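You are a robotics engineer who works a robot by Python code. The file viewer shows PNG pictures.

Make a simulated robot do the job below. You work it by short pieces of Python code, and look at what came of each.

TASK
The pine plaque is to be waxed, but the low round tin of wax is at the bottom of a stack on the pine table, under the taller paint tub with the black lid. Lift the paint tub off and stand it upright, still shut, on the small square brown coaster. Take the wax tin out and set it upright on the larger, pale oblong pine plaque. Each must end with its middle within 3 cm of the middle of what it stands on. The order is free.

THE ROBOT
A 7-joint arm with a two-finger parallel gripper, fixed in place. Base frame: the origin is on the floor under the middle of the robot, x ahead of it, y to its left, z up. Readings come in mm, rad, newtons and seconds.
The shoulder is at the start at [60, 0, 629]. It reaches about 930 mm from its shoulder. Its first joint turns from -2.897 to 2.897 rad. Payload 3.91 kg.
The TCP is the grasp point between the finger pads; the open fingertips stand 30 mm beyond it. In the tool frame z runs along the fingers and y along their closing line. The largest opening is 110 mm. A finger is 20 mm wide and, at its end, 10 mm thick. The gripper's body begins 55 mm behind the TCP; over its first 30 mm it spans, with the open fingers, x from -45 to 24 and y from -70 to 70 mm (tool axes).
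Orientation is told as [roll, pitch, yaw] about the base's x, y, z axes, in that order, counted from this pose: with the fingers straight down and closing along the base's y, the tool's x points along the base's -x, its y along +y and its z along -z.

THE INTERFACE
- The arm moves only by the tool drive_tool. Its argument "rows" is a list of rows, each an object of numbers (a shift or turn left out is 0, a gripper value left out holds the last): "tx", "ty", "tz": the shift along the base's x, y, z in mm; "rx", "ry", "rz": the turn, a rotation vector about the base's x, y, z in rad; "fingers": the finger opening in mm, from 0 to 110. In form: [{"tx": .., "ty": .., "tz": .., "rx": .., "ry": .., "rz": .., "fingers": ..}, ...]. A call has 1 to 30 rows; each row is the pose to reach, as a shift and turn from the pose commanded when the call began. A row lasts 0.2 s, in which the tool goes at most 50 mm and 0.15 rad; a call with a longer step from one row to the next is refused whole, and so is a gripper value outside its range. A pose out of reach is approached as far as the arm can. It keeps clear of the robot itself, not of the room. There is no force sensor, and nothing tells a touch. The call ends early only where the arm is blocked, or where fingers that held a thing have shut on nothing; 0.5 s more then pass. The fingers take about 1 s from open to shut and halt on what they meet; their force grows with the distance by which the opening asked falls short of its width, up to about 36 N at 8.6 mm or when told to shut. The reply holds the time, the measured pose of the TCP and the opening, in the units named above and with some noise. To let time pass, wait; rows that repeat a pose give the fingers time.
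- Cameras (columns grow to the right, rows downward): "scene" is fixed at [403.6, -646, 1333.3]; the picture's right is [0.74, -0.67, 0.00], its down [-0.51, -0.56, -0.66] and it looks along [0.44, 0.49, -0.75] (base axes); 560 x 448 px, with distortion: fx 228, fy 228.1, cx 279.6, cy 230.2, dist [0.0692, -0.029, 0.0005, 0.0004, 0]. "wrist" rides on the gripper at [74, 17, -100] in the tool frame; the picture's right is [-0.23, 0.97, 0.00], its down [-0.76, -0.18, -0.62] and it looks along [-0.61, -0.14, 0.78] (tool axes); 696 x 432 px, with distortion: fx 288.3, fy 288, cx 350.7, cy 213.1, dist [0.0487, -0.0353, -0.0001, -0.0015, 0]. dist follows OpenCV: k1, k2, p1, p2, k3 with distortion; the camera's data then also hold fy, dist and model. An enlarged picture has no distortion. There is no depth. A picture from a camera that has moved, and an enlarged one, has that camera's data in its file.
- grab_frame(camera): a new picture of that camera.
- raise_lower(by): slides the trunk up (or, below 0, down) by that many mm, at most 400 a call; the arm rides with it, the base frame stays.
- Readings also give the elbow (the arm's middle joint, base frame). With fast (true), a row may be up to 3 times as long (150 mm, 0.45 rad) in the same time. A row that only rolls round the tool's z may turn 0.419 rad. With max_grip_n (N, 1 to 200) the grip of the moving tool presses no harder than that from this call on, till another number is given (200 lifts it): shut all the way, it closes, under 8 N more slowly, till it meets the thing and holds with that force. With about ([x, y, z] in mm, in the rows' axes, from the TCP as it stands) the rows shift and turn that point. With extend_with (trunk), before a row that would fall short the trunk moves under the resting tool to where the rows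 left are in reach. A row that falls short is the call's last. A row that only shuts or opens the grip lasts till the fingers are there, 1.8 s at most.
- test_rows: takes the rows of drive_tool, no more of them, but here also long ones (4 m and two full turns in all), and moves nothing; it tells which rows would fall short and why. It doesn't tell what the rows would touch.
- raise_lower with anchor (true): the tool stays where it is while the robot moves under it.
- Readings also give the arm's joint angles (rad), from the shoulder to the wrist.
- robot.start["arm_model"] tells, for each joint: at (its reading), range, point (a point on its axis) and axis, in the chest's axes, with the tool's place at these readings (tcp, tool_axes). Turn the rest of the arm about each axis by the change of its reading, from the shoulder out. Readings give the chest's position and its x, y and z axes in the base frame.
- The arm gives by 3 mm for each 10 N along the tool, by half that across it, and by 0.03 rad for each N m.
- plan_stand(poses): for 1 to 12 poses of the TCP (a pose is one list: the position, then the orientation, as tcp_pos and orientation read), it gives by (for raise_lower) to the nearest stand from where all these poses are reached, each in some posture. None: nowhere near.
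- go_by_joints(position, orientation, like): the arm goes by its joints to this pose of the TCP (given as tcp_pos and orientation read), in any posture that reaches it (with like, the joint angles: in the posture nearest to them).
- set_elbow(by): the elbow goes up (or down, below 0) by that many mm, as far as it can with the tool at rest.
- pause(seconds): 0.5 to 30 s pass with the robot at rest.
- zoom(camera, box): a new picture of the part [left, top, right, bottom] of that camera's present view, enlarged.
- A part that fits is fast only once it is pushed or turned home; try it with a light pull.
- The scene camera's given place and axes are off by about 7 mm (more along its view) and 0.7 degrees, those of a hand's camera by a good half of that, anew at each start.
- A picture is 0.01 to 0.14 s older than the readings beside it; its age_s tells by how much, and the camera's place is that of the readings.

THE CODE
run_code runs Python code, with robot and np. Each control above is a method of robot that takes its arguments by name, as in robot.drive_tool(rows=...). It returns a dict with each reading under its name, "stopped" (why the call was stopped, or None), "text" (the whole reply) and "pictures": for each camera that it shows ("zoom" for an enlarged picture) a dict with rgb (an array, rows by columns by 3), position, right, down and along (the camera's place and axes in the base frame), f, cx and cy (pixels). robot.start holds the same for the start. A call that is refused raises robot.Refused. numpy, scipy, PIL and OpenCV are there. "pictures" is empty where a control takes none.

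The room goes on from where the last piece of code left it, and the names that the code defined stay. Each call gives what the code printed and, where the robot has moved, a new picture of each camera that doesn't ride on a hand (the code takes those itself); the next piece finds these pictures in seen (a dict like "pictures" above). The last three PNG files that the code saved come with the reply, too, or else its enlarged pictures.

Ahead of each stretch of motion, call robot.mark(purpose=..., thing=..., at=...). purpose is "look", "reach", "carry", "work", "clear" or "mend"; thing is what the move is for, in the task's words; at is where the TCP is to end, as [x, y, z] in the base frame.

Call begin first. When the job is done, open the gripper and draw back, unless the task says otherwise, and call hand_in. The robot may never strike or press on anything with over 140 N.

Request:
begin()

```text
The code runs in /workdir/runs/start0.
time_s: 0.0
tcp_pos: [260.6, -210.1, 974.4]
orientation: [-0.001, -0.001, 0.001]
width: 110.1
joint angles: [1.318, -0.147, 0.4, 1.286, 0.063, 1.99, -0.895]
elbow: [68.4, 20.9, 1006.4]
trunk travel left (down, up): [-184.0, 6.0]
chest position: [-0.3, 0.8, 628.6]
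chest axes: [[1.0, 0.0, -0.0004], [0.0, 1.0, -0.0004], [0.0004, 0.0004, 1.0]]
at 0 s; pictures: scene
```

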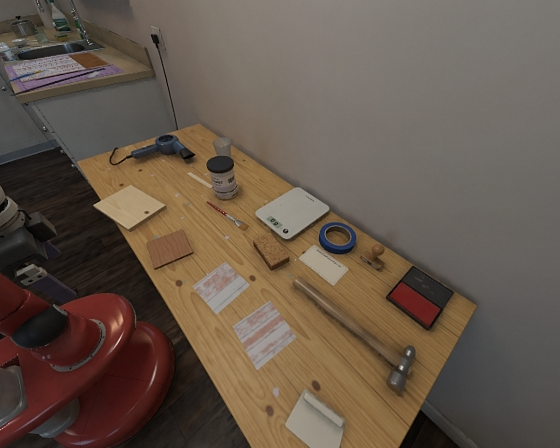

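```python
from PIL import Image
import json
print(robot.start.keys())
print(robot.start['arm_model'])
p=robot.start['pictures']['scene']
print({k:v for k,v in p.items() if k!='rgb'})
z1=robot.zoom(camera='scene',box=[180,125,280,215])['pictures']['zoom']
print({k:v for k,v in z1.items() if k!='rgb'}, z1['rgb'].shape)
z2=robot.zoom(camera='scene',box=[85,170,215,280])['pictures']['zoom']
w=robot.grab_frame(camera='wrist')['pictures']['wrist']
print({k:v for k,v in w.items() if k!='rgb'})
Image.fromarray(z1['rgb']).save('z1.png');Image.fromarray(z2['rgb']).save('z2.png');Image.fromarray(w['rgb']).save('w0.png')
```

```text
dict_keys(['stopped', 'text', 'time_s', 'tcp_pos', 'orientation', 'width', 'joint angles', 'elbow', 'trunk travel left (down, up)', 'chest position', 'chest axes', 'pictures', 'arm_model'])
{'at': [1.3172, -0.14678, 0.40055, 1.28666, 0.06283, 1.9895, -0.895], 'range': [[-2.86234, 2.86234], [-1.46608, 2.05949], [-2.56563, 2.56563], [0.03491, 2.56563], [-2.86234, 2.86234], [-2.00713, 2.00713], [-3.00197, 3.00197]], 'point': [[59.8, -0.2, -167.3], [59.8, -0.3, 0.2], [55.6, 15.6, 111.4], [68.9, 22.7, 375.8], [124.3, -42.6, 455.4], [258.5, -210.2, 550.9], [258.6, -210.1, 480.9]], 'axis': [[0.0004, 0.0004, -1.0], [0.968, 0.2509, 0.0005], [-0.0371, 0.1411, 0.9893], [0.7946, 0.6045, -0.0564], [0.5713, -0.7131, 0.4065], [0.7802, 0.6256, 0.0009], [0.0006, 0.0007, -1.0]], 'slides': [False, False, False, False, False, False, False], 'tcp': [258.7, -210.0, 345.9], 'tool_axes': [[-1.0, -0.0001, -0.0006], [-0.0001, 1.0, 0.0007], [0.0006, 0.0007, -1.0]]}
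{'position': array([ 403.6, -646. , 1333.3]), 'right': array([ 0.7424, -0.6699,  0.    ]), 'down': array([-0.5051, -0.5598, -0.6569]), 'along': array([ 0.4401,  0.4877, -0.754 ]), 'f': 228.0, 'cx': 279.6, 'cy': 230.2, 'fy': 228.1, 'dist': array([ 0.0692, -0.029 ,  0.0005,  0.0004,  0.    ]), 'model': 'radial', 'age_s': 0.044}
{'position': array([ 403.6, -646. , 1333.3]), 'right': array([ 0.7424, -0.6699,  0.    ]), 'down': array([-0.5051, -0.5598, -0.6569]), 'along': array([ 0.4401,  0.4877, -0.754 ]), 'f': 1143.2, 'cx': 525.8, 'cy': 520.8, 'age_s': 0.044} (445, 560, 3)
{'position': array([ 184.8, -192.1, 1076.1]), 'right': array([2.271e-01, 9.739e-01, 4.000e-04]), 'down': array([ 0.7612, -0.1778,  0.6236]), 'along': array([ 0.6074, -0.1414, -0.7817]), 'f': 288.3, 'cx': 350.7, 'cy': 213.1, 'fy': 288.0, 'dist': array([ 0.0487, -0.0353, -0.0001, -0.0015,  0.    ]), 'model': 'radial', 'age_s': 0.047}
at 0 s; pictures: z1.png, z2.png, w0.png
```

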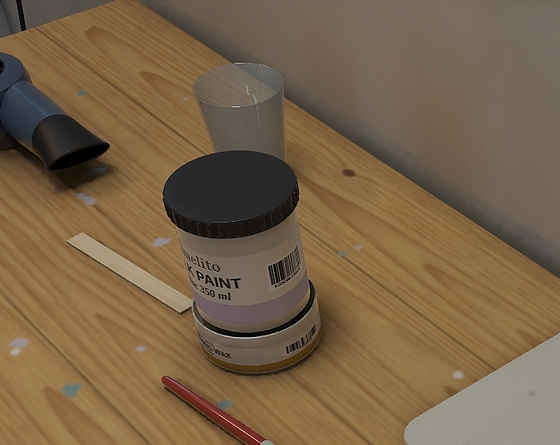

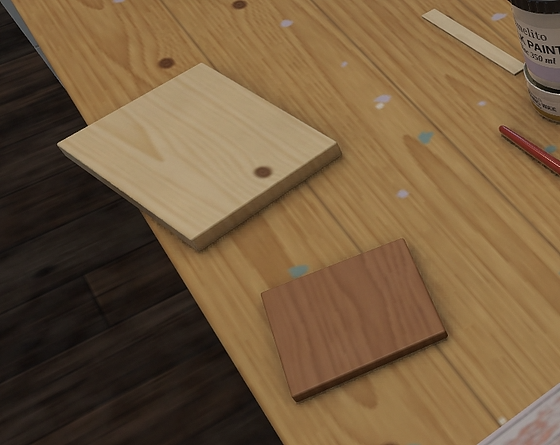

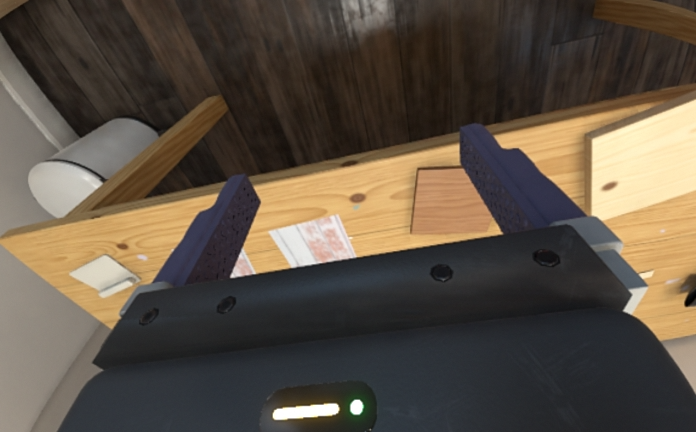

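```python
import cv2
def ray(p,u,v):
    if 'dist' in p:
        K=np.array([[p['f'],0,p['cx']],[0,p.get('fy',p['f']),p['cy']],[0,0,1]])
        x,y=cv2.undistortPoints(np.array([[[u,v]]],float),K,np.array(p['dist']))[0,0]
    else:
        x,y=(u-p['cx'])/p['f'],(v-p['cy'])/p['f']
    d=x*np.array(p['right'])+y*np.array(p['down'])+np.array(p['along'])
    return np.array(p['position'],float),d/np.linalg.norm(d)
def onz(p,u,v,z):
    o,d=ray(p,u,v); return o+d*(z-o[2])/d[2]
def proj(p,X):
    X=np.atleast_2d(X)-np.array(p['position'])
    c=np.stack([X@p['right'],X@p['down'],X@p['along']],1)
    K=np.array([[p['f'],0,p['cx']],[0,p.get('fy',p['f']),p['cy']],[0,0,1]])
    return cv2.projectPoints(c,np.zeros(3),np.zeros(3),K,np.array(p.get('dist',np.zeros(5))))[0][:,0]
def tri(obs):
    A=np.zeros((3,3));b=np.zeros(3);R=[]
    for p,u,v in obs:
        o,d=ray(p,u,v);M=np.eye(3)-np.outer(d,d);A+=M;b+=M@o;R.append((o,M))
    X=np.linalg.solve(A,b)
    return X,[round(float(np.linalg.norm(M@(X-o))),1) for o,M in R]
def save(p,n,s=1):
    im=Image.fromarray(p['rgb']); 
    if s!=1: im=im.resize((int(im.width*s),int(im.height*s)),Image.LANCZOS)
    im.save(n)
wz1=robot.zoom(camera='wrist',box=[390,140,520,250])['pictures']['zoom']
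wz2=robot.zoom(camera='wrist',box=[540,70,696,240])['pictures']['zoom']
wz3=robot.zoom(camera='wrist',box=[250,140,420,280])['pictures']['zoom']
save(wz1,'a.png');save(wz2,'b.png');save(wz3,'c.png')
```

```text
at 0 s; pictures: a.png, b.png, c.png
```

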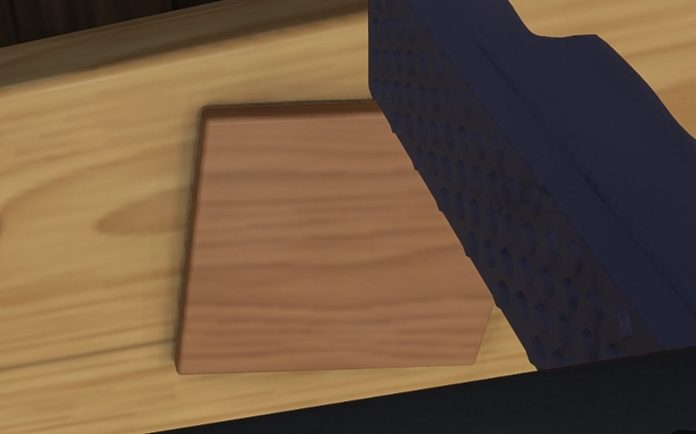

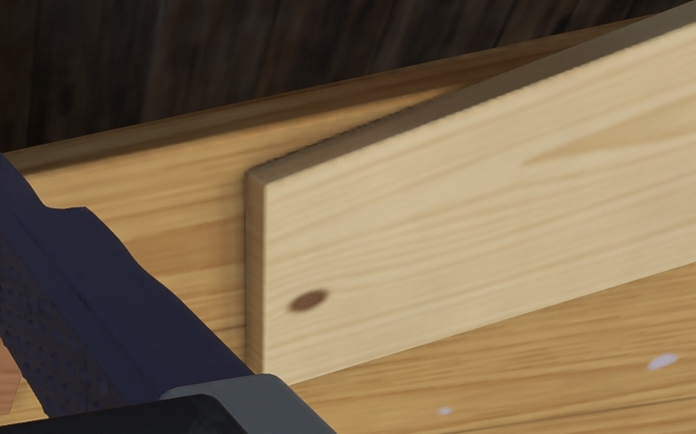

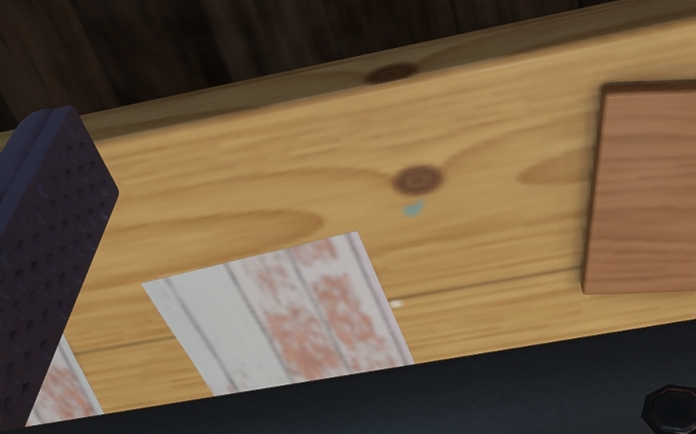

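```python
for o in [[(z2,295,395),(wz1,207,119)],[(z2,446,332),(wz1,180,373)],[(z2,404,239),(wz1,475,363)],[(z2,262,172),(wz2,308,300)],[(z2,192,240),(wz2,266,183)],[(z2,197,252),(wz2,245,173)]]:
    print(tri(o))
z3=robot.zoom(camera='scene',box=[150,240,270,330])['pictures']['zoom']
z4=robot.zoom(camera='scene',box=[195,150,253,204])['pictures']['zoom']
wz4=robot.zoom(camera='wrist',box=[620,240,696,340])['pictures']['zoom']
save(z3,'a.png');save(z4,'b.png',2);save(wz4,'c.png')
```

```text
(array([ 376.43823487, -152.05612794,  770.9146682 ]), [0.5, 0.5])
(array([ 482.24838124, -170.95121419,  768.49479007]), [0.4, 0.4])
(array([501.51474638, -65.76158008, 769.09278584]), [0.0, 0.0])
(array([445.03085648,  68.67909903, 781.78383877]), [1.4, 1.4])
(array([374.41356102,  32.40030285, 780.29534735]), [1.0, 1.0])
(array([372.52001733,  28.30155797, 771.30129704]), [0.7, 0.7])
at 0 s; pictures: a.png, b.png, c.png
```

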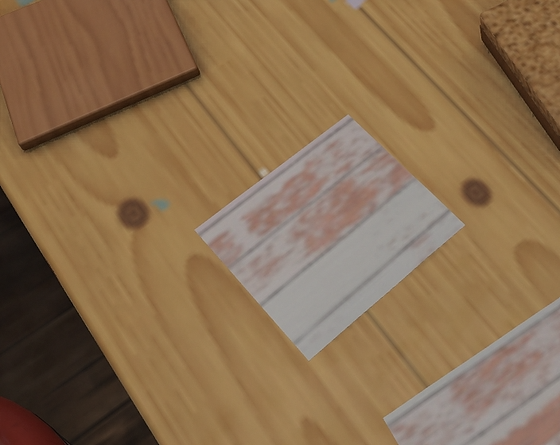

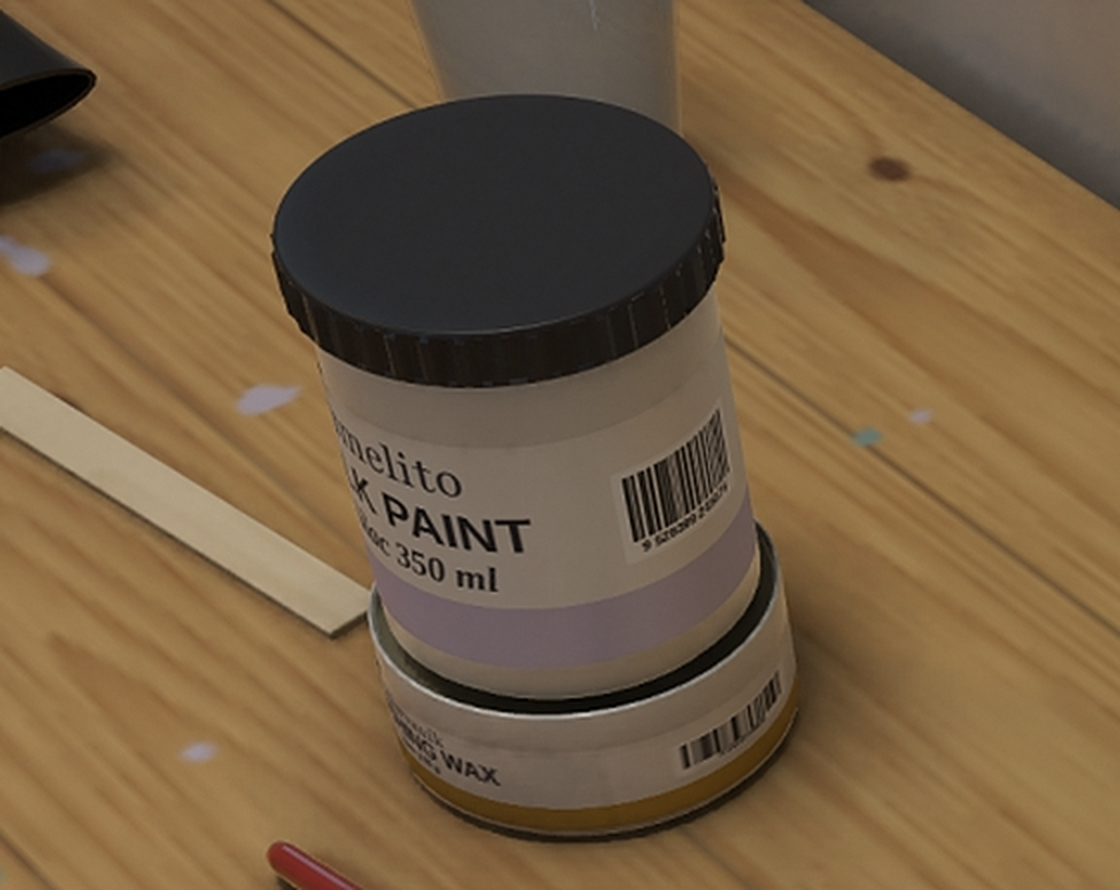

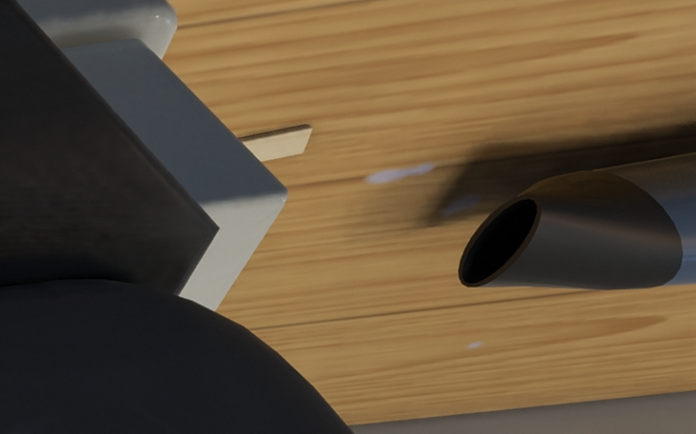

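```python
for o in [[(z3,133,213),(wz3,417,180)],[(z3,161,204),(wz3,414,209)],[(z3,194,231),(wz3,357,232)],[(z3,309,360),(wz3,142,284)],[(z3,263,173),(wz3,395,303)],[(z1,67,241),(wz4,311,126)],[(z1,83,233),(wz4,305,153)]]:
    print(tri(o))
from scipy.optimize import least_squares
def circ(p,pts,z,s=1):
    P=np.array([onz(p,u/s,v/s,z)[:2] for u,v in pts])
    r=least_squares(lambda q:np.linalg.norm(P-q[:2],axis=1)-q[2],[*P.mean(0),40])
    return r.x.round(1),np.abs(r.fun).max().round(1)
lid=[(274,235),(300,170),(400,110),(520,94),(640,120),(712,190),(690,250),(600,310),(460,334),(350,315),(290,275)]
tintop=[(370,615),(385,660),(440,698),(540,715),(640,700),(720,660),(770,600),(775,560)]
tinbot=[(420,790),(470,825),(560,841),(660,826),(740,790),(790,735)]
tubbot=[(400,640),(450,680),(540,699),(640,682),(720,635),(755,585)]
for z in [755,762,770]: print('tinbot',z,circ(z4,tinbot,z,2))
for z in [790,800,810]: print('tintop',z,circ(z4,tintop,z,2),circ(z4,tubbot,z,2))
for z in [880,890,900,910]: print('lid',z,circ(z4,lid,z,2))
for z in [770]:
    P=np.array([onz(z2,u,v,z) for u,v in [(261,293),(404,239),(446,332),(295,395)]]);print(P,P.mean(0))
for z in [780]:
    P=np.array([onz(z2,u,v,z) for u,v in [(57,144),(201,63),(337,143),(192,240)]]);print(P,P.mean(0))
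```

```text
(array([ 404.91228132, -234.29468025,  762.87044782]), [0.4, 0.4])
(array([ 420.00112543, -239.16385445,  762.34012738]), [0.7, 0.7])
(array([ 426.42718139, -267.2610352 ,  762.15381723]), [1.3, 1.3])
(array([ 435.67087043, -375.33407037,  759.89703916]), [1.4, 1.4])
(array([ 475.0176825 , -260.39595898,  761.01685733]), [0.4, 0.4])
(array([658.03880752, 209.25386466, 763.99066235]), [1.3, 1.3])
(array([673.62409581, 211.30331425, 764.65444272]), [0.4, 0.4])
tinbot 755 (array([716.8,   9.8,  47.6]), np.float64(0.4))
tinbot 762 (array([713. ,   1.9,  47. ]), np.float64(0.4))
tinbot 770 (array([708.6,  -7.2,  46.4]), np.float64(0.4))
tintop 790 (array([717.2,  10. ,  46. ]), np.float64(0.4)) (array([718.1,  11.4,  41.6]), np.float64(0.4))
tintop 800 (array([711.4,  -2. ,  45.2]), np.float64(0.4)) (array([ 7.123e+02, -7.000e-01,  4.090e+01]), np.float64(0.4))
tintop 810 (array([705.6, -14.1,  44.3]), np.float64(0.4)) (array([706.5, -12.8,  40.1]), np.float64(0.4))
lid 880 (array([723.3,  21. ,  45.8]), np.float64(2.1))
lid 890 (array([716.2,   6.3,  44.8]), np.float64(2.1))
lid 900 (array([709.2,  -8.4,  43.8]), np.float64(2.0))
lid 910 (array([702.1, -23.1,  42.8]), np.float64(2.0))
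[[ 394.38372521  -44.41234742  770.        ]
 [ 501.35453098  -66.70116942  770.        ]
 [ 481.80908879 -172.60898093  770.        ]
 [ 376.69858211 -150.76215763  770.        ]] [ 438.56148177 -108.62116385  770.        ]
[[327.000631   226.76161709 780.        ]
 [460.06813158 257.84515109 780.        ]
 [508.04398529  65.11034272 780.        ]
 [374.77477381  34.24988223 780.        ]] [417.47188042 145.99174828 780.        ]
at 0 s; pictures: none, as the robot has not moved
```

```python
from scipy.spatial.transform import Rotation as Rot
from scipy.interpolate import PchipInterpolator
cmd={'p':np.array([260.3,-210.,974.4]),'t':0.0}
def bez(P,n=400):
    P=np.array(P,float);s=np.linspace(0,1,n)[:,None,None]
    Q=np.repeat(P[None],n,0)
    while Q.shape[1]>1: Q=Q[:,:-1]*(1-s)+Q[:,1:]*s
    return Q[:,0]
def mkrows(ctrl,tilt,n,f0=None,f1=None,tspan=(0,1),curve=None):
    C=bez([cmd['p']]+list(ctrl)) if curve is None else curve
    L=np.r_[0,np.cumsum(np.linalg.norm(np.diff(C,axis=0),axis=1))]
    rows=[]
    for i in range(1,n+1):
        u=i/n;s=0.5-0.5*np.cos(np.pi*u)
        X=np.array([np.interp(s*L[-1],L,C[:,k]) for k in range(3)])-cmd['p']
        a=np.clip((s-tspan[0])/(tspan[1]-tspan[0]),0,1)
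        r=dict(tx=float(X[0]),ty=float(X[1]),tz=float(X[2]),ry=float(-np.radians(tilt-cmd['t'])*a))
        if f1 is not None: r['fingers']=float(f0+(f1-f0)*u)
        rows.append(r)
    return rows,C[-1]
def show(r):
    print({k:r[k] for k in ['stopped','time_s','tcp_pos','orientation','width','joint angles','elbow']})
def go(ctrl,tilt,n,kw={},**k):
    rows,end=mkrows(ctrl,tilt,n,**k)
    r=robot.drive_tool(rows=rows,**kw)
    cmd['p']=end.copy();cmd['t']=tilt
    show(r);return r
rows,_=mkrows([[400,-80,940],[480,2,905],[585,2,885]],55,15)
print(robot.test_rows(rows=rows)['text'])
def rel(p,t): 
    d=np.array(p)-cmd['p'];return dict(tx=float(d[0]),ty=float(d[1]),tz=float(d[2]),ry=float(-np.radians(t-cmd['t'])))
print(robot.test_rows(rows=[rel([585,2,885],55),rel([702,2,858],55),rel([695,2,900],55),rel([427,-109,880],55),rel([427,-109,830],55),rel([370,-109,910],50),rel([500,-20,950],40),rel([650,2,880],30),rel([704,2,798],30),rel([690,2,850],30),rel([409,146,860],30),rel([409,146,815],30),rel([360,146,920],30)])['text'])
```

```text
every row is in reach
every row is in reach
at 0 s; pictures: scene
```

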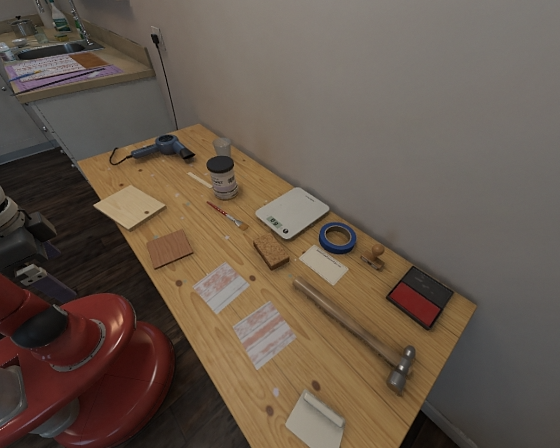

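```python
robot.mark(purpose='reach',thing='paint tub',at=[585,2,885])
r=go([[400,-80,940],[480,2,905],[585,2,885]],55,15)
w1=robot.grab_frame(camera='wrist')['pictures']['wrist']
save(w1,'a.png',2)
print({k:v for k,v in w1.items() if k!='rgb'})
```

```text
{'stopped': None, 'time_s': 4.2, 'tcp_pos': [585.0, 0.4, 885.1], 'orientation': [-0.005, -0.959, 0.004], 'width': 110.1, 'joint angles': [1.304, -0.222, 1.101, 1.768, 0.559, 0.56, -0.445], 'elbow': [75.1, 71.2, 996.8]}
{'position': array([458.9,  17.2, 883.2]), 'right': array([0.1301, 0.9746, 0.1825]), 'down': array([-0.0708, -0.1745,  0.9822]), 'along': array([ 0.989 , -0.1407,  0.0462]), 'f': 288.3, 'cx': 350.7, 'cy': 213.1, 'fy': 288.0, 'dist': array([ 0.0487, -0.0353, -0.0001, -0.0015,  0.    ]), 'model': 'radial', 'age_s': 0.045}
at 4 s; pictures: scene, a.png
```

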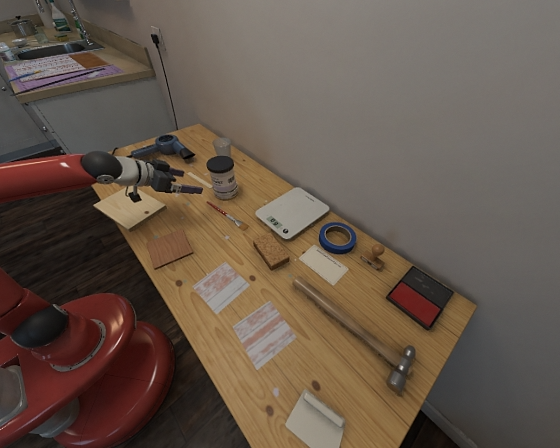

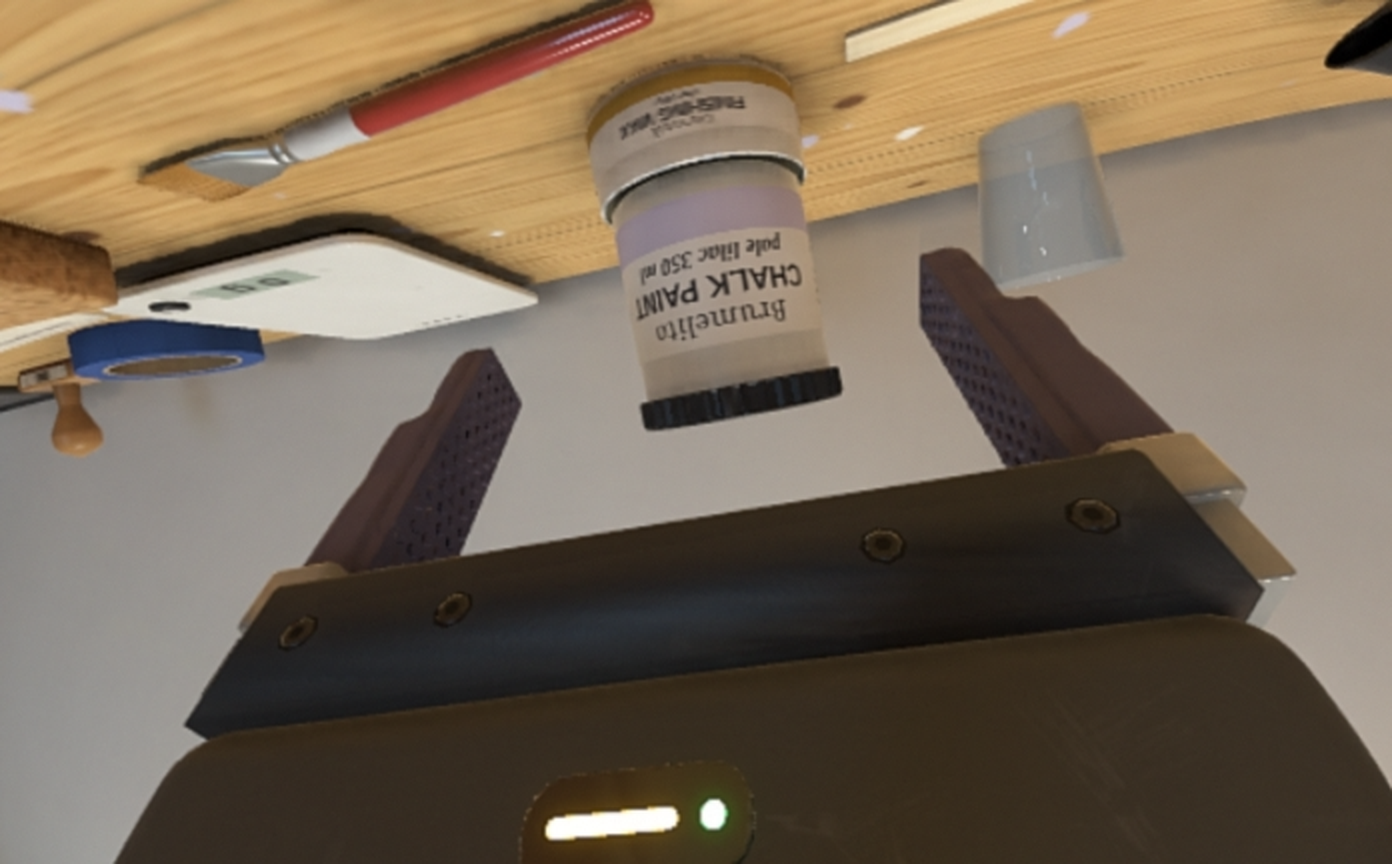

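```python
r1=r
wz5=robot.zoom(camera='wrist',box=[270,15,450,225])['pictures']['zoom']
wz6=robot.zoom(camera='wrist',box=[200,100,520,260])['pictures']['zoom']
z5=robot.zoom(camera='scene',box=[150,150,245,215])['pictures']['zoom']
save(wz5,'a.png',2);save(wz6,'b.png',2);save(z5,'c.png',2)
```

```text
at 4 s; pictures: a.png, b.png, c.png
```

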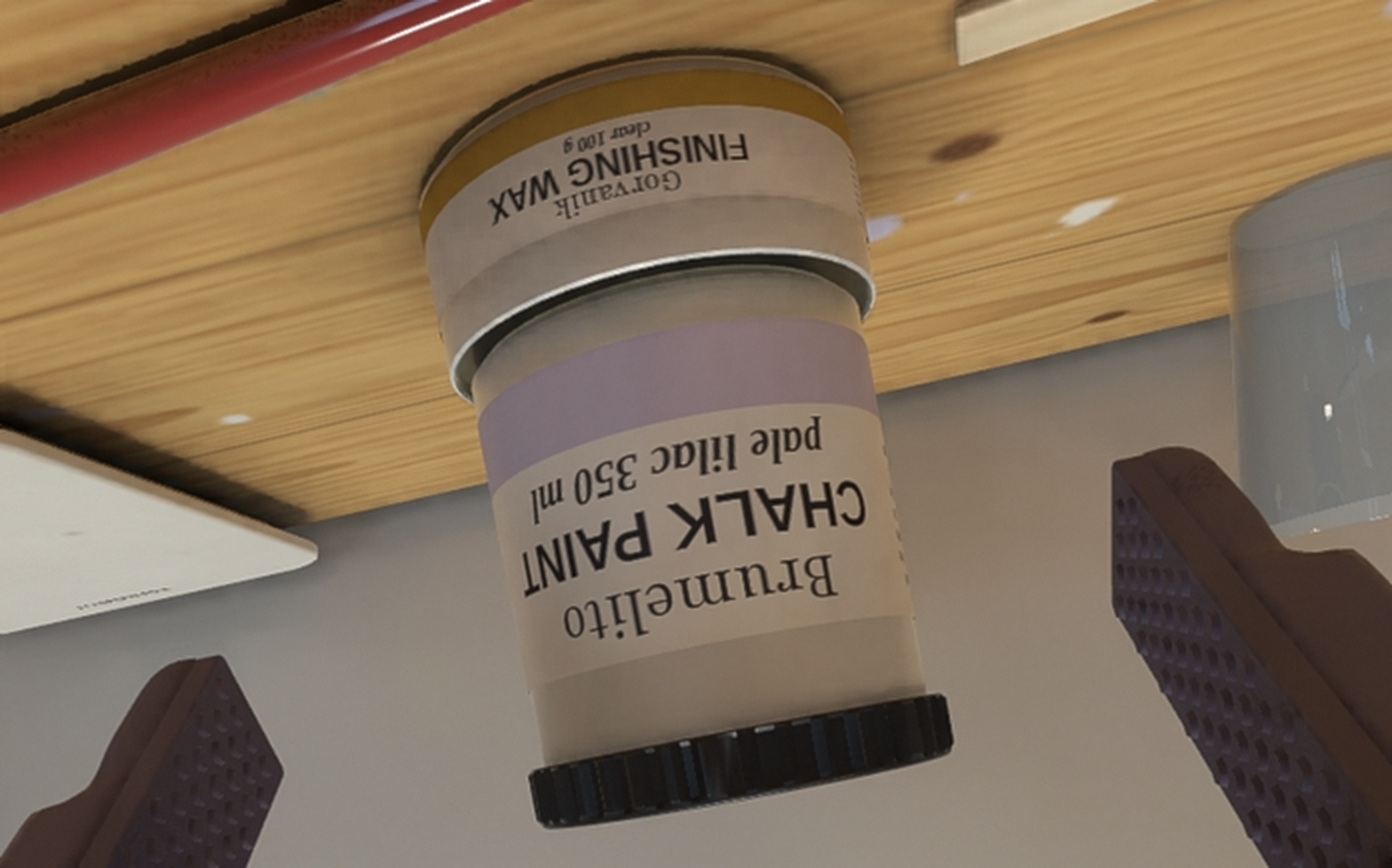

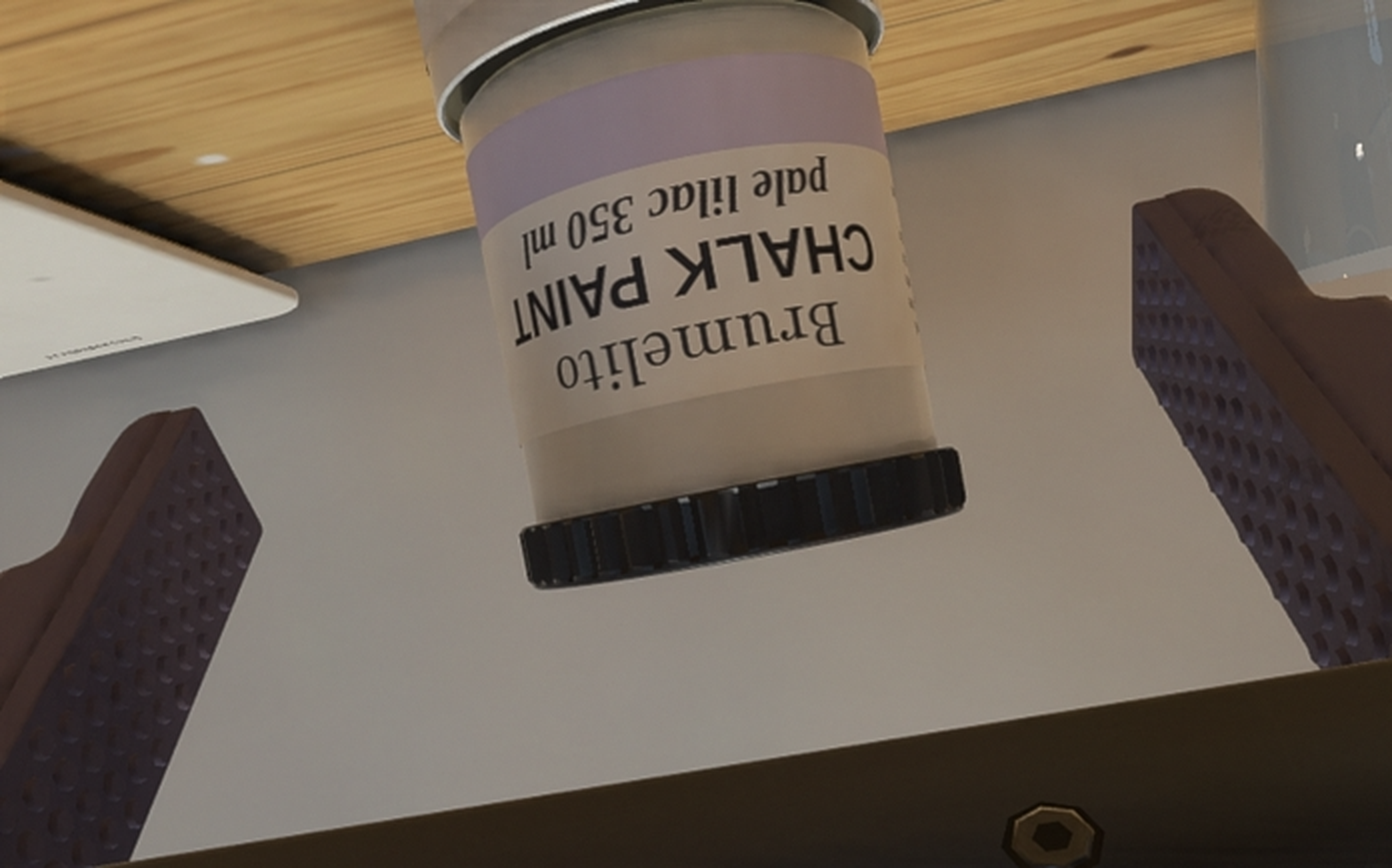

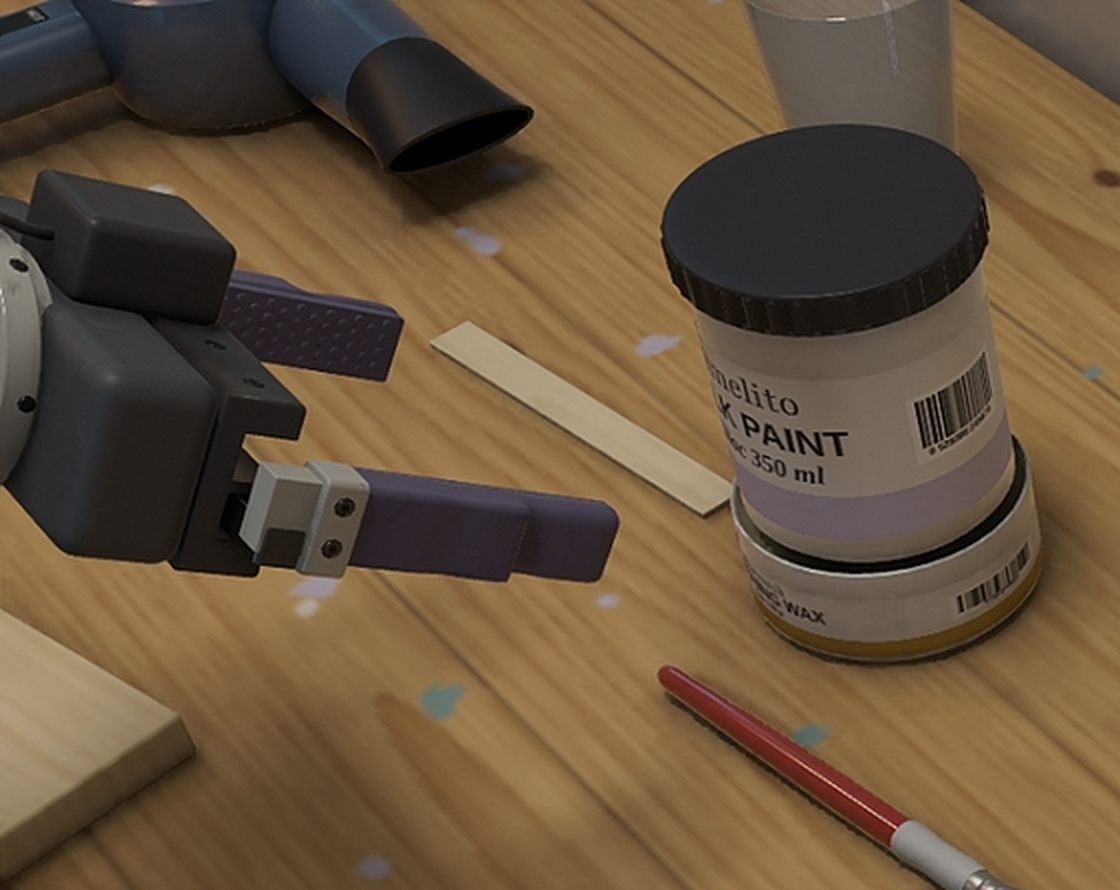

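```python
R0=np.diag([-1.,1,-1])
def toolR(r): return Rot.from_euler('xyz',r['orientation']).as_matrix()@R0
def tp(r,v): return np.array(r['tcp_pos'])+toolR(r)@np.array(v,float)
def corr(p,q):
    p=dict(p);B=np.stack([p['right'],p['down'],p['along']],1)
    c=q[:6] if abs(p['position'][2]-1333.3)<1 else q[6:12]
    B2=B@Rot.from_rotvec(c[3:]).as_matrix()
    p['position']=p['position']+B@c[:3];p['right'],p['down'],p['along']=B2.T
    return p
def ang(p,u,v,X):
    o,d=ray(p,u,v);e=X-o;e=e/np.linalg.norm(e)-d
    return [e@p['right'],e@p['down']]
for v,uv in [((10,55,30),(1113,462)),((-10,55,30),(1113,614)),((10,-55,30),(221,655)),((-10,-55,30),(285,773))]:
    print(proj(wz5,tp(r1,v))*2,uv)
for v,uv in [((10,55,30),(386,381)),((-10,55,30),(404,317))]:
    print(proj(z5,tp(r1,v))*2,uv)
known=[(wz5,1113/2,462/2,tp(r1,(10,55,30))),(wz5,1113/2,614/2,tp(r1,(-10,55,30))),(wz5,221/2,655/2,tp(r1,(10,-55,30))),(wz5,285/2,773/2,tp(r1,(-10,-55,30))),(z5,193,190.5,tp(r1,(10,55,30))),(z5,202,158.5,tp(r1,(-10,55,30)))]
flat=[[(z3,133,213),(wz3,417,180)],[(z3,161,204),(wz3,414,209)],[(z3,194,231),(wz3,357,232)],[(z3,309,360),(wz3,142,284)],[(z3,263,173),(wz3,395,303)],[(z5,657/2,345/2),(w1,535.5,12)],[(z5,706/2,519/2),(wz5,956/2,4/2)],[(z5,478/2,240/2),(wz4,398,174)]]
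free=[[(z2,295,395),(wz1,207,119)],[(z2,446,332),(wz1,180,373)],[(z2,404,239),(wz1,475,363)],[(z2,262,172),(wz2,308,300)],[(z2,192,240),(wz2,266,183)]]
circs={'tinbot':[(z4,[(420,785),(470,820),(560,836),(660,821),(740,785),(790,730)]),(wz5,[(430,180),(500,112),(600,68),(700,55),(780,66),(835,100)])],
'tintop':[(z4,tintop),(wz5,[(453,375),(490,328),(560,288),(650,260),(750,249),(830,258),(872,290)])],
'lidtop':[(z4,lid),(wz5,[(600,827),(750,803),(900,768)])],
'tubbot':[(z4,tubbot),(wz5,[(490,352),(560,303),(650,273),(750,265),(830,283)])],
'lidbot':[(z4,[(350,365),(470,387),(600,365),(690,310)]),(wz5,[(600,756),(750,727),(900,700)])]}
th=np.linspace(0,2*np.pi,1440)
def cres(p,pts,c,R):
    Q=proj(p,np.c_[c[0]+R*np.cos(th),c[1]+R*np.sin(th),np.full_like(th,c[2])])
    out=[]
    A=Q[:-1];D=Q[1:]-A
    for u,v in pts:
        x=np.array([u/2,v/2]);t=np.clip(((x-A)*D).sum(1)/(D*D).sum(1),0,1)
        E=x-A-t[:,None]*D;d=np.linalg.norm(E,axis=1);i=d.argmin()
        out.append(d[i]*np.sign(D[i,0]*E[i,1]-D[i,1]*E[i,0])/p['f'])
    return out
sil=[(wz5,543,765,-1,'body'),(wz5,924,692,1,'body'),(wz5,531,790,-1,'lid'),(wz5,950,720,1,'lid')]
def res(q):
    out=list(q[:3]/[5,5,8])+list(q[3:6]/0.009)+list(q[6:9]/3)+list(q[9:12]/0.005)
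    zt,cx,cy,Rt,ht,ux,uy,Rb,Rl,zl,zlb=q[12:23]
    for p,u,v,X in known: out+=list(np.array(ang(corr(p,q),u,v,X))/(0.004 if p is wz5 else 0.0015))
    k=23
    for o in flat:
        X=np.r_[q[k:k+2],zt];k+=2
        for p,u,v in o: out+=list(np.array(ang(corr(p,q),u,v,X))/0.0015)
    for o in free:
        X=q[k:k+3];k+=3
        for p,u,v in o: out+=list(np.array(ang(corr(p,q),u,v,X))/0.002)
    for n,c,R in [('tinbot',(cx,cy,zt+1),Rt),('tintop',(cx,cy,zt+ht),Rt),('lidtop',(ux,uy,zl),Rl-1),('lidbot',(ux,uy,zlb),Rl),('tubbot',(ux,uy,zt+ht),Rb-0.5)]:
        for p,pts in circs[n]: out+=list(np.array(cres(corr(p,q),pts,c,R))/0.002)
    for p,u,v,s,n in sil:
        o,d=ray(corr(p,q),u/2,v/2);d=d[:2]/np.linalg.norm(d[:2]);e=np.array([ux,uy])-o[:2]
        out.append((abs(d[0]*e[1]-d[1]*e[0])-(Rb if n=='body' else Rl))/0.5)
    return np.array(out)
q0=np.r_[np.zeros(12),762,713,2,46,35,713,2,41,44.5,893,880,np.concatenate([tri(o)[0][:2] for o in flat]),np.concatenate([tri(o)[0] for o in free])]
s=least_squares(res,q0,x_scale='jac',loss='soft_l1');q=s.x
np.set_printoptions(suppress=True,precision=3)
print(q[:12]);print(dict(zip('zt,cx,cy,Rt,ht,ux,uy,Rb,Rl,zl,zlb'.split(','),q[12:23].round(1))));print(q[-15:].reshape(5,3));print(np.abs(s.fun).max(),s.fun.std())
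print(np.sqrt(np.diag(np.linalg.inv(s.jac.T@s.jac)))[12:23])
```

```text
[[1113.09398264  463.83747532]] (1113, 462)
[[1112.7171618   616.41344689]] (1113, 614)
[[216.98626595 654.55760343]] (221, 655)
[[282.63120918 778.7269001 ]] (285, 773)
[[412.84637772 377.11863319]] (386, 381)
[[432.33281799 312.7807705 ]] (404, 317)
[-0.531  1.607 -2.202  0.003  0.009  0.003 -0.149  0.105 -3.123 -0.004
 -0.004  0.004]
{'zt': np.float64(761.0), 'cx': np.float64(720.2), 'cy': np.float64(-0.9), 'Rt': np.float64(45.1), 'ht': np.float64(35.7), 'ux': np.float64(720.8), 'uy': np.float64(-1.2), 'Rb': np.float64(41.1), 'Rl': np.float64(45.7), 'zl': np.float64(894.1), 'zlb': np.float64(881.0)}
[[ 380.117 -152.388  767.289]
 [ 487.205 -172.078  766.847]
 [ 507.851  -65.108  766.542]
 [ 452.301   73.597  776.488]
 [ 380.414   37.786  773.788]]
2.4531715276478585 0.6008370583278025
[1.153 1.531 0.767 0.422 0.452 1.411 0.764 0.603 0.404 0.559 0.529]
at 4 s; pictures: none, as the robot has not moved
```

```python
t=np.radians(58)
G=np.array([720.7-14*np.sin(t),-0.6,852+14*np.cos(t)])
robot.mark(purpose='reach',thing='paint tub',at=G.round(1).tolist())
r2=go([[630,-0.6,877],G],58,8)
w2=robot.grab_frame(camera='wrist')['pictures']['wrist']
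z6=robot.zoom(camera='scene',box=[165,140,260,215])['pictures']['zoom']
save(w2,'a.png',2);save(z6,'b.png',2)
```

```text
{'stopped': None, 'time_s': 6.2, 'tcp_pos': [708.7, 0.2, 859.2], 'orientation': [0.0, -1.01, -0.002], 'width': 110.1, 'joint angles': [2.375, -0.384, 2.089, 1.484, 0.831, 0.531, -0.593], 'elbow': [195.5, 83.9, 970.5]}
at 6 s; pictures: scene, a.png, b.png
```

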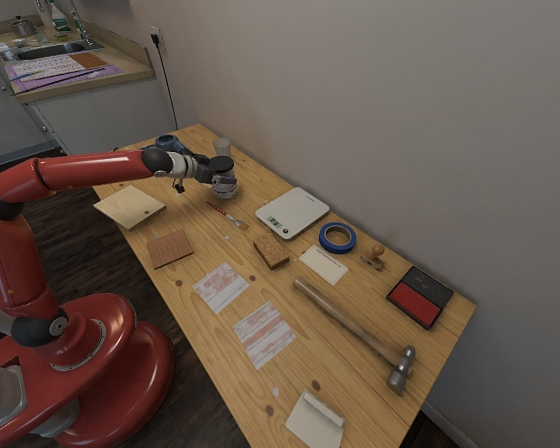

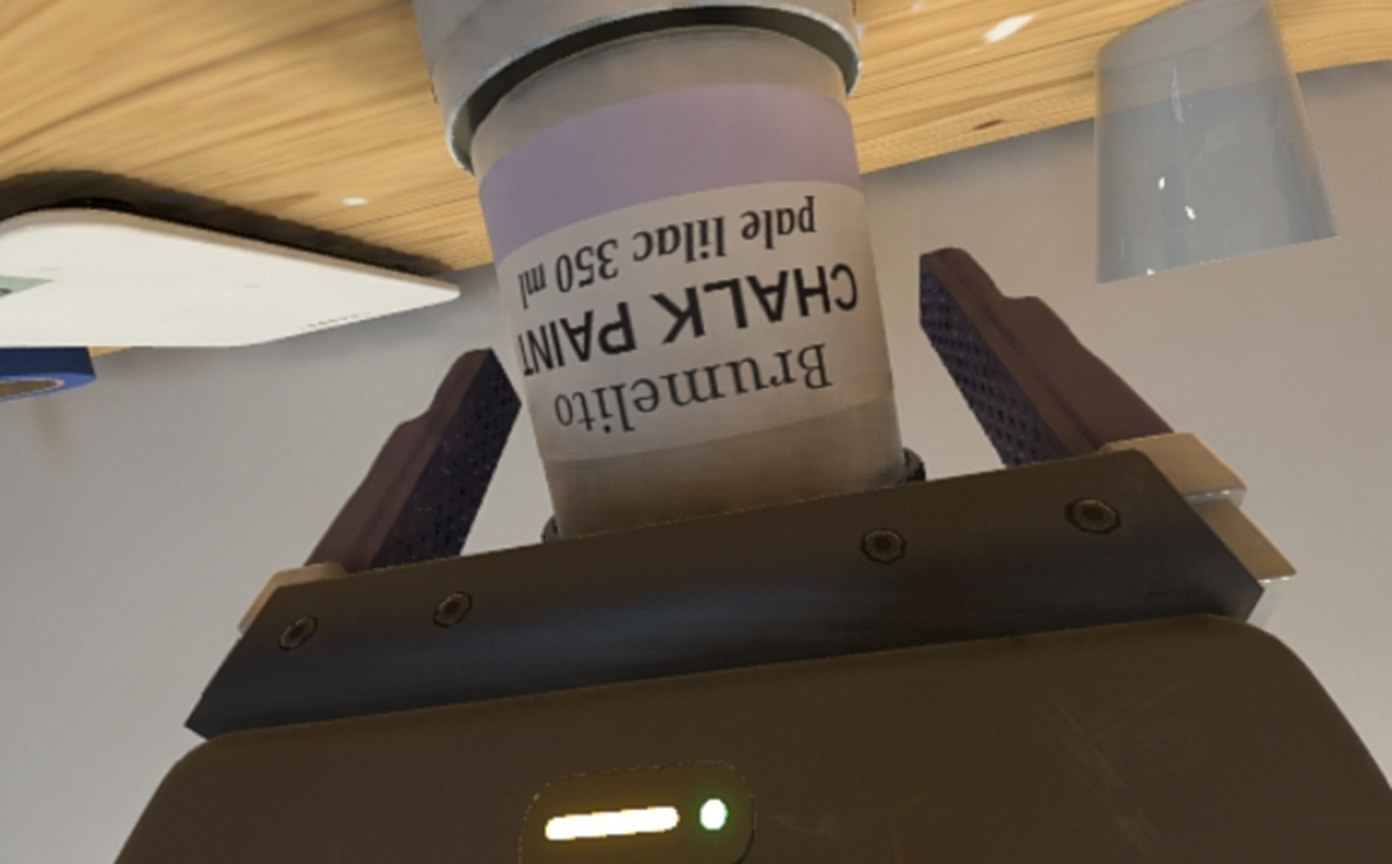

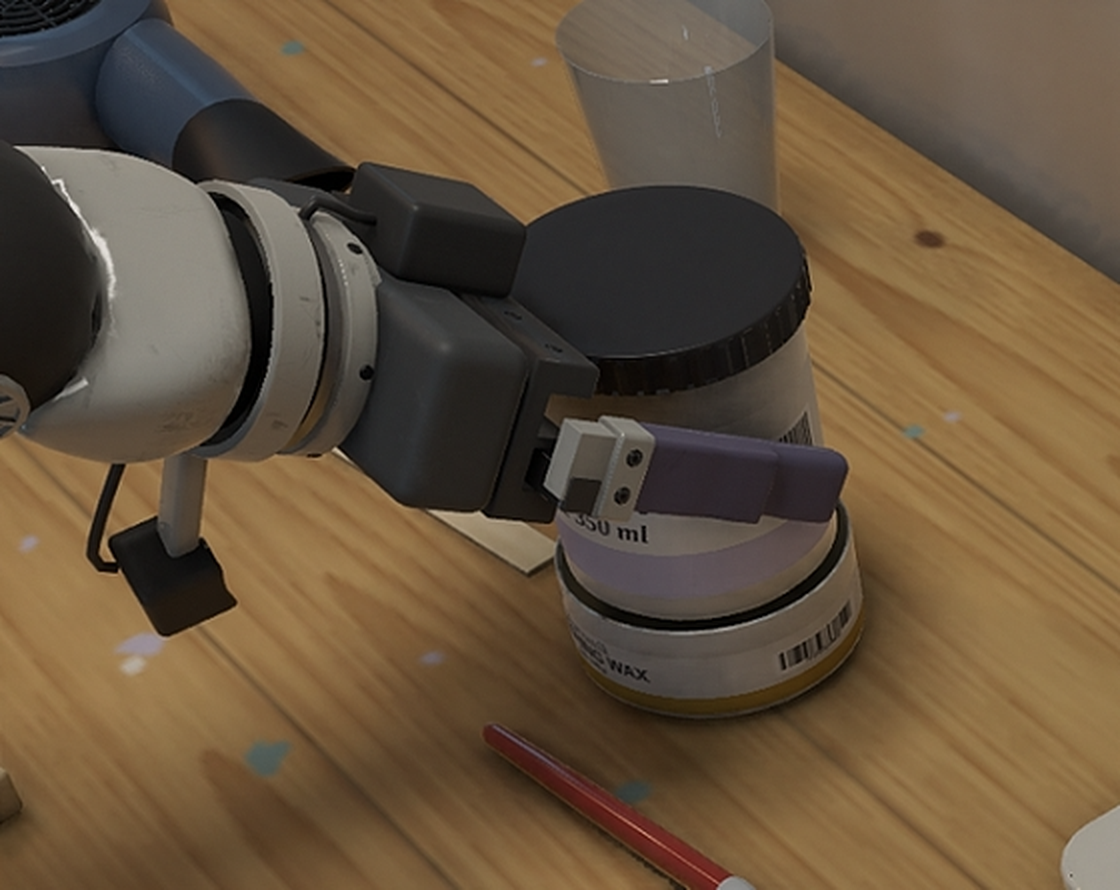

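```python
r3=robot.drive_tool(rows=[{'fingers':0}],max_grip_n=28);show(r3)
w3=robot.grab_frame(camera='wrist')['pictures']['wrist']
save(w3,'a.png',2)
z2c=corr(z2,q)
Pc=np.array([onz(z2c,u,v,767.3) for u,v in [(261,293),(404,239),(446,332),(295,395)]]);print(Pc,Pc.mean(0))
Pp=np.array([onz(z2c,u,v,775.5) for u,v in [(57,144),(201,63),(337,143),(192,240)]]);print(Pp,Pp.mean(0))
# thickness from vertical edges
for top,bot in [((295,395),(297,403)),((446,332),(447,339)),((192,240),(197,252)),((337,143),(342,156))]:
    B=onz(z2c,*bot,761);print([ (h,np.linalg.norm(onz(z2c,*top,761+h)[:2]-B[:2]).round(1)) for h in (6,8,10,14,16,18)])
z7=robot.zoom(camera='scene',box=[135,215,205,280])['pictures']['zoom'];save(z7,'b.png',2)
```

```text
{'stopped': None, 'time_s': 7.5, 'tcp_pos': [708.5, -0.1, 859.5], 'orientation': [-0.002, -1.01, 0.0], 'width': 83.8, 'joint angles': [2.375, -0.384, 2.087, 1.484, 0.833, 0.531, -0.595], 'elbow': [195.5, 83.9, 970.5]}
[[ 400.169  -43.533  767.3  ]
 [ 507.593  -66.166  767.3  ]
 [ 487.07  -172.561  767.3  ]
 [ 381.537 -150.264  767.3  ]] [ 444.092 -108.131  767.3  ]
[[334.451 231.472 775.5  ]
 [468.801 262.865 775.5  ]
 [515.7    68.675 775.5  ]
 [380.986  37.732 775.5  ]] [424.984 150.186 775.5  ]
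[(6, np.float64(2.9)), (8, np.float64(2.0)), (10, np.float64(2.5)), (14, np.float64(5.4)), (16, np.float64(7.0)), (18, np.float64(8.7))]
[(6, np.float64(2.1)), (8, np.float64(1.5)), (10, np.float64(2.3)), (14, np.float64(5.4)), (16, np.float64(7.1)), (18, np.float64(8.8))]
[(6, np.float64(8.8)), (8, np.float64(6.4)), (10, np.float64(4.2)), (14, np.float64(2.5)), (16, np.float64(4.3)), (18, np.float64(6.6))]
[(6, np.float64(11.8)), (8, np.float64(9.2)), (10, np.float64(6.7)), (14, np.float64(1.7)), (16, np.float64(1.6)), (18, np.float64(4.0))]
at 8 s; pictures: scene, a.png, b.png
```

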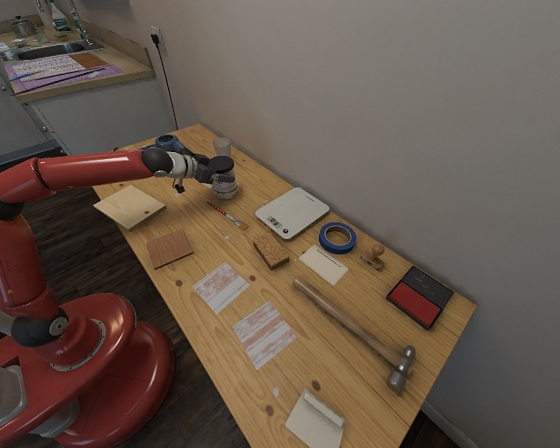

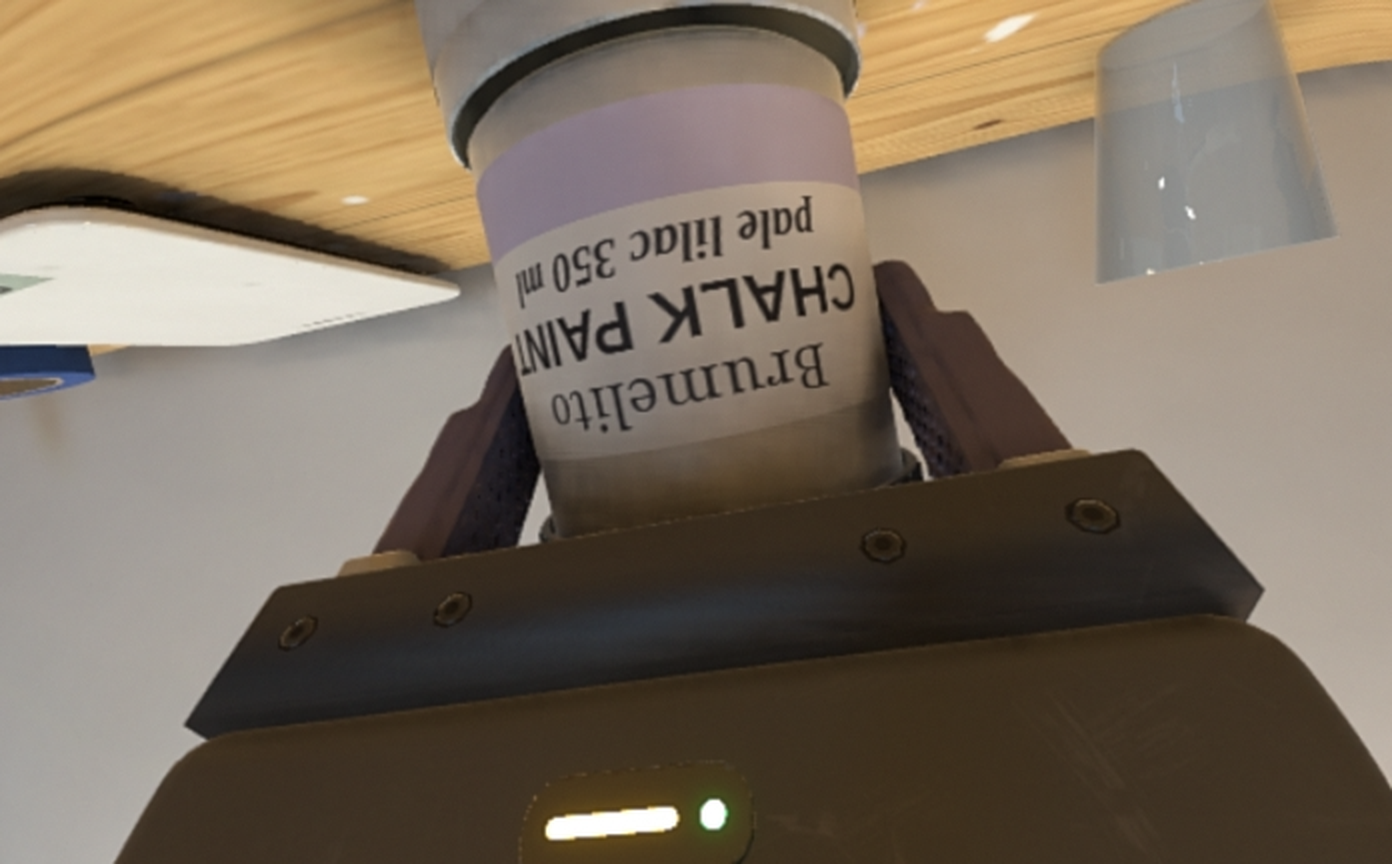

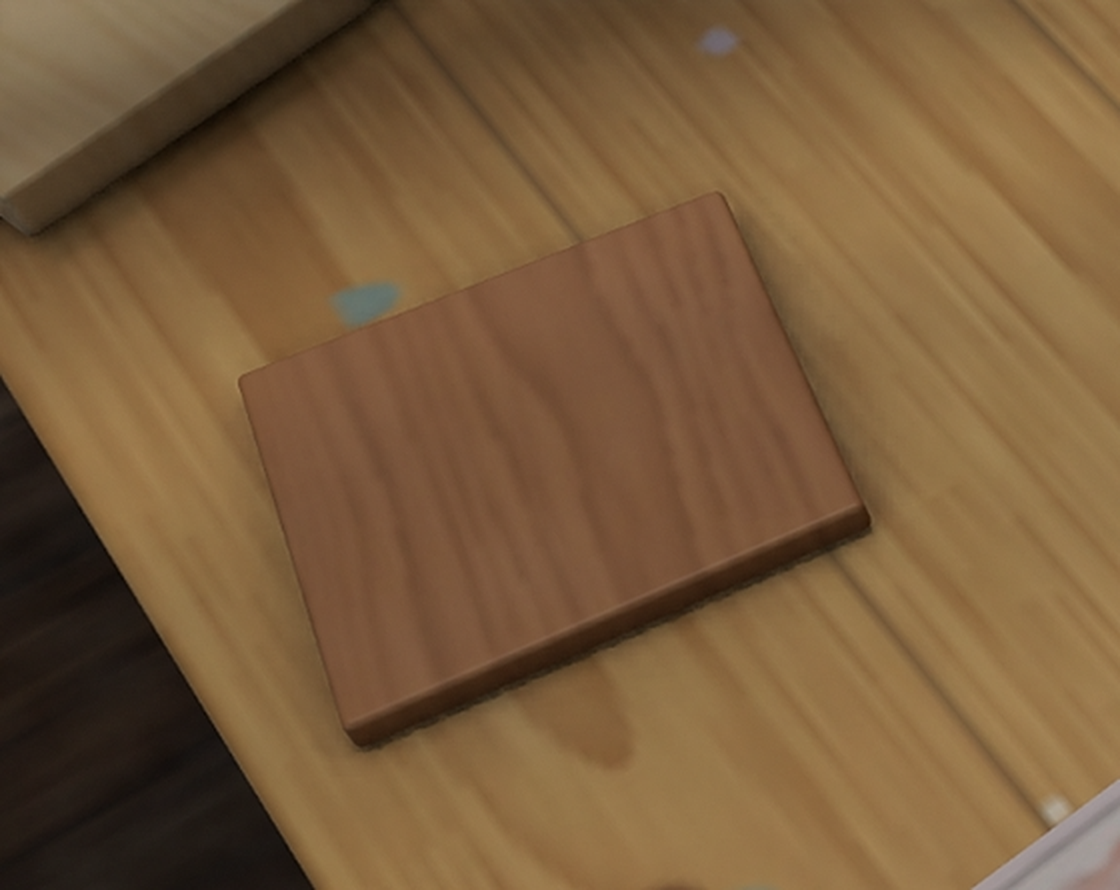

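```python
E=np.array([431.8,-108.5,843])
ctrl=[cmd['p']+[0,0,55],cmd['p']+[-20,-8,70],[450,-101,925],[431.8,-108.5,900],E]
rows,_=mkrows(ctrl,58,16);print(robot.test_rows(rows=rows)['text'])
robot.mark(purpose='carry',thing='paint tub',at=[431.8,-108.5,831])
r4=go(ctrl,58,16)
w4=robot.grab_frame(camera='wrist')['pictures']['wrist']
z8=robot.zoom(camera='scene',box=[105,185,225,280])['pictures']['zoom']
z9=robot.zoom(camera='scene',box=[200,162,250,204])['pictures']['zoom']
save(w4,'a.png',2);save(z8,'b.png',2);save(z9,'c.png',2)
```

```text
every row is in reach
{'stopped': 'stopped in row 7: the held thing left the tool; the commanded pose is now the measured one', 'time_s': 9.7, 'tcp_pos': [602.7, -41.9, 917.6], 'orientation': [0.001, -1.01, 0.0], 'width': 63.6, 'joint angles': [1.948, 0.12, 1.951, 1.655, -0.124, 0.522, 0.016], 'elbow': [81.6, -41.0, 1001.7]}
at 10 s; pictures: scene, a.png, b.png, c.png
```

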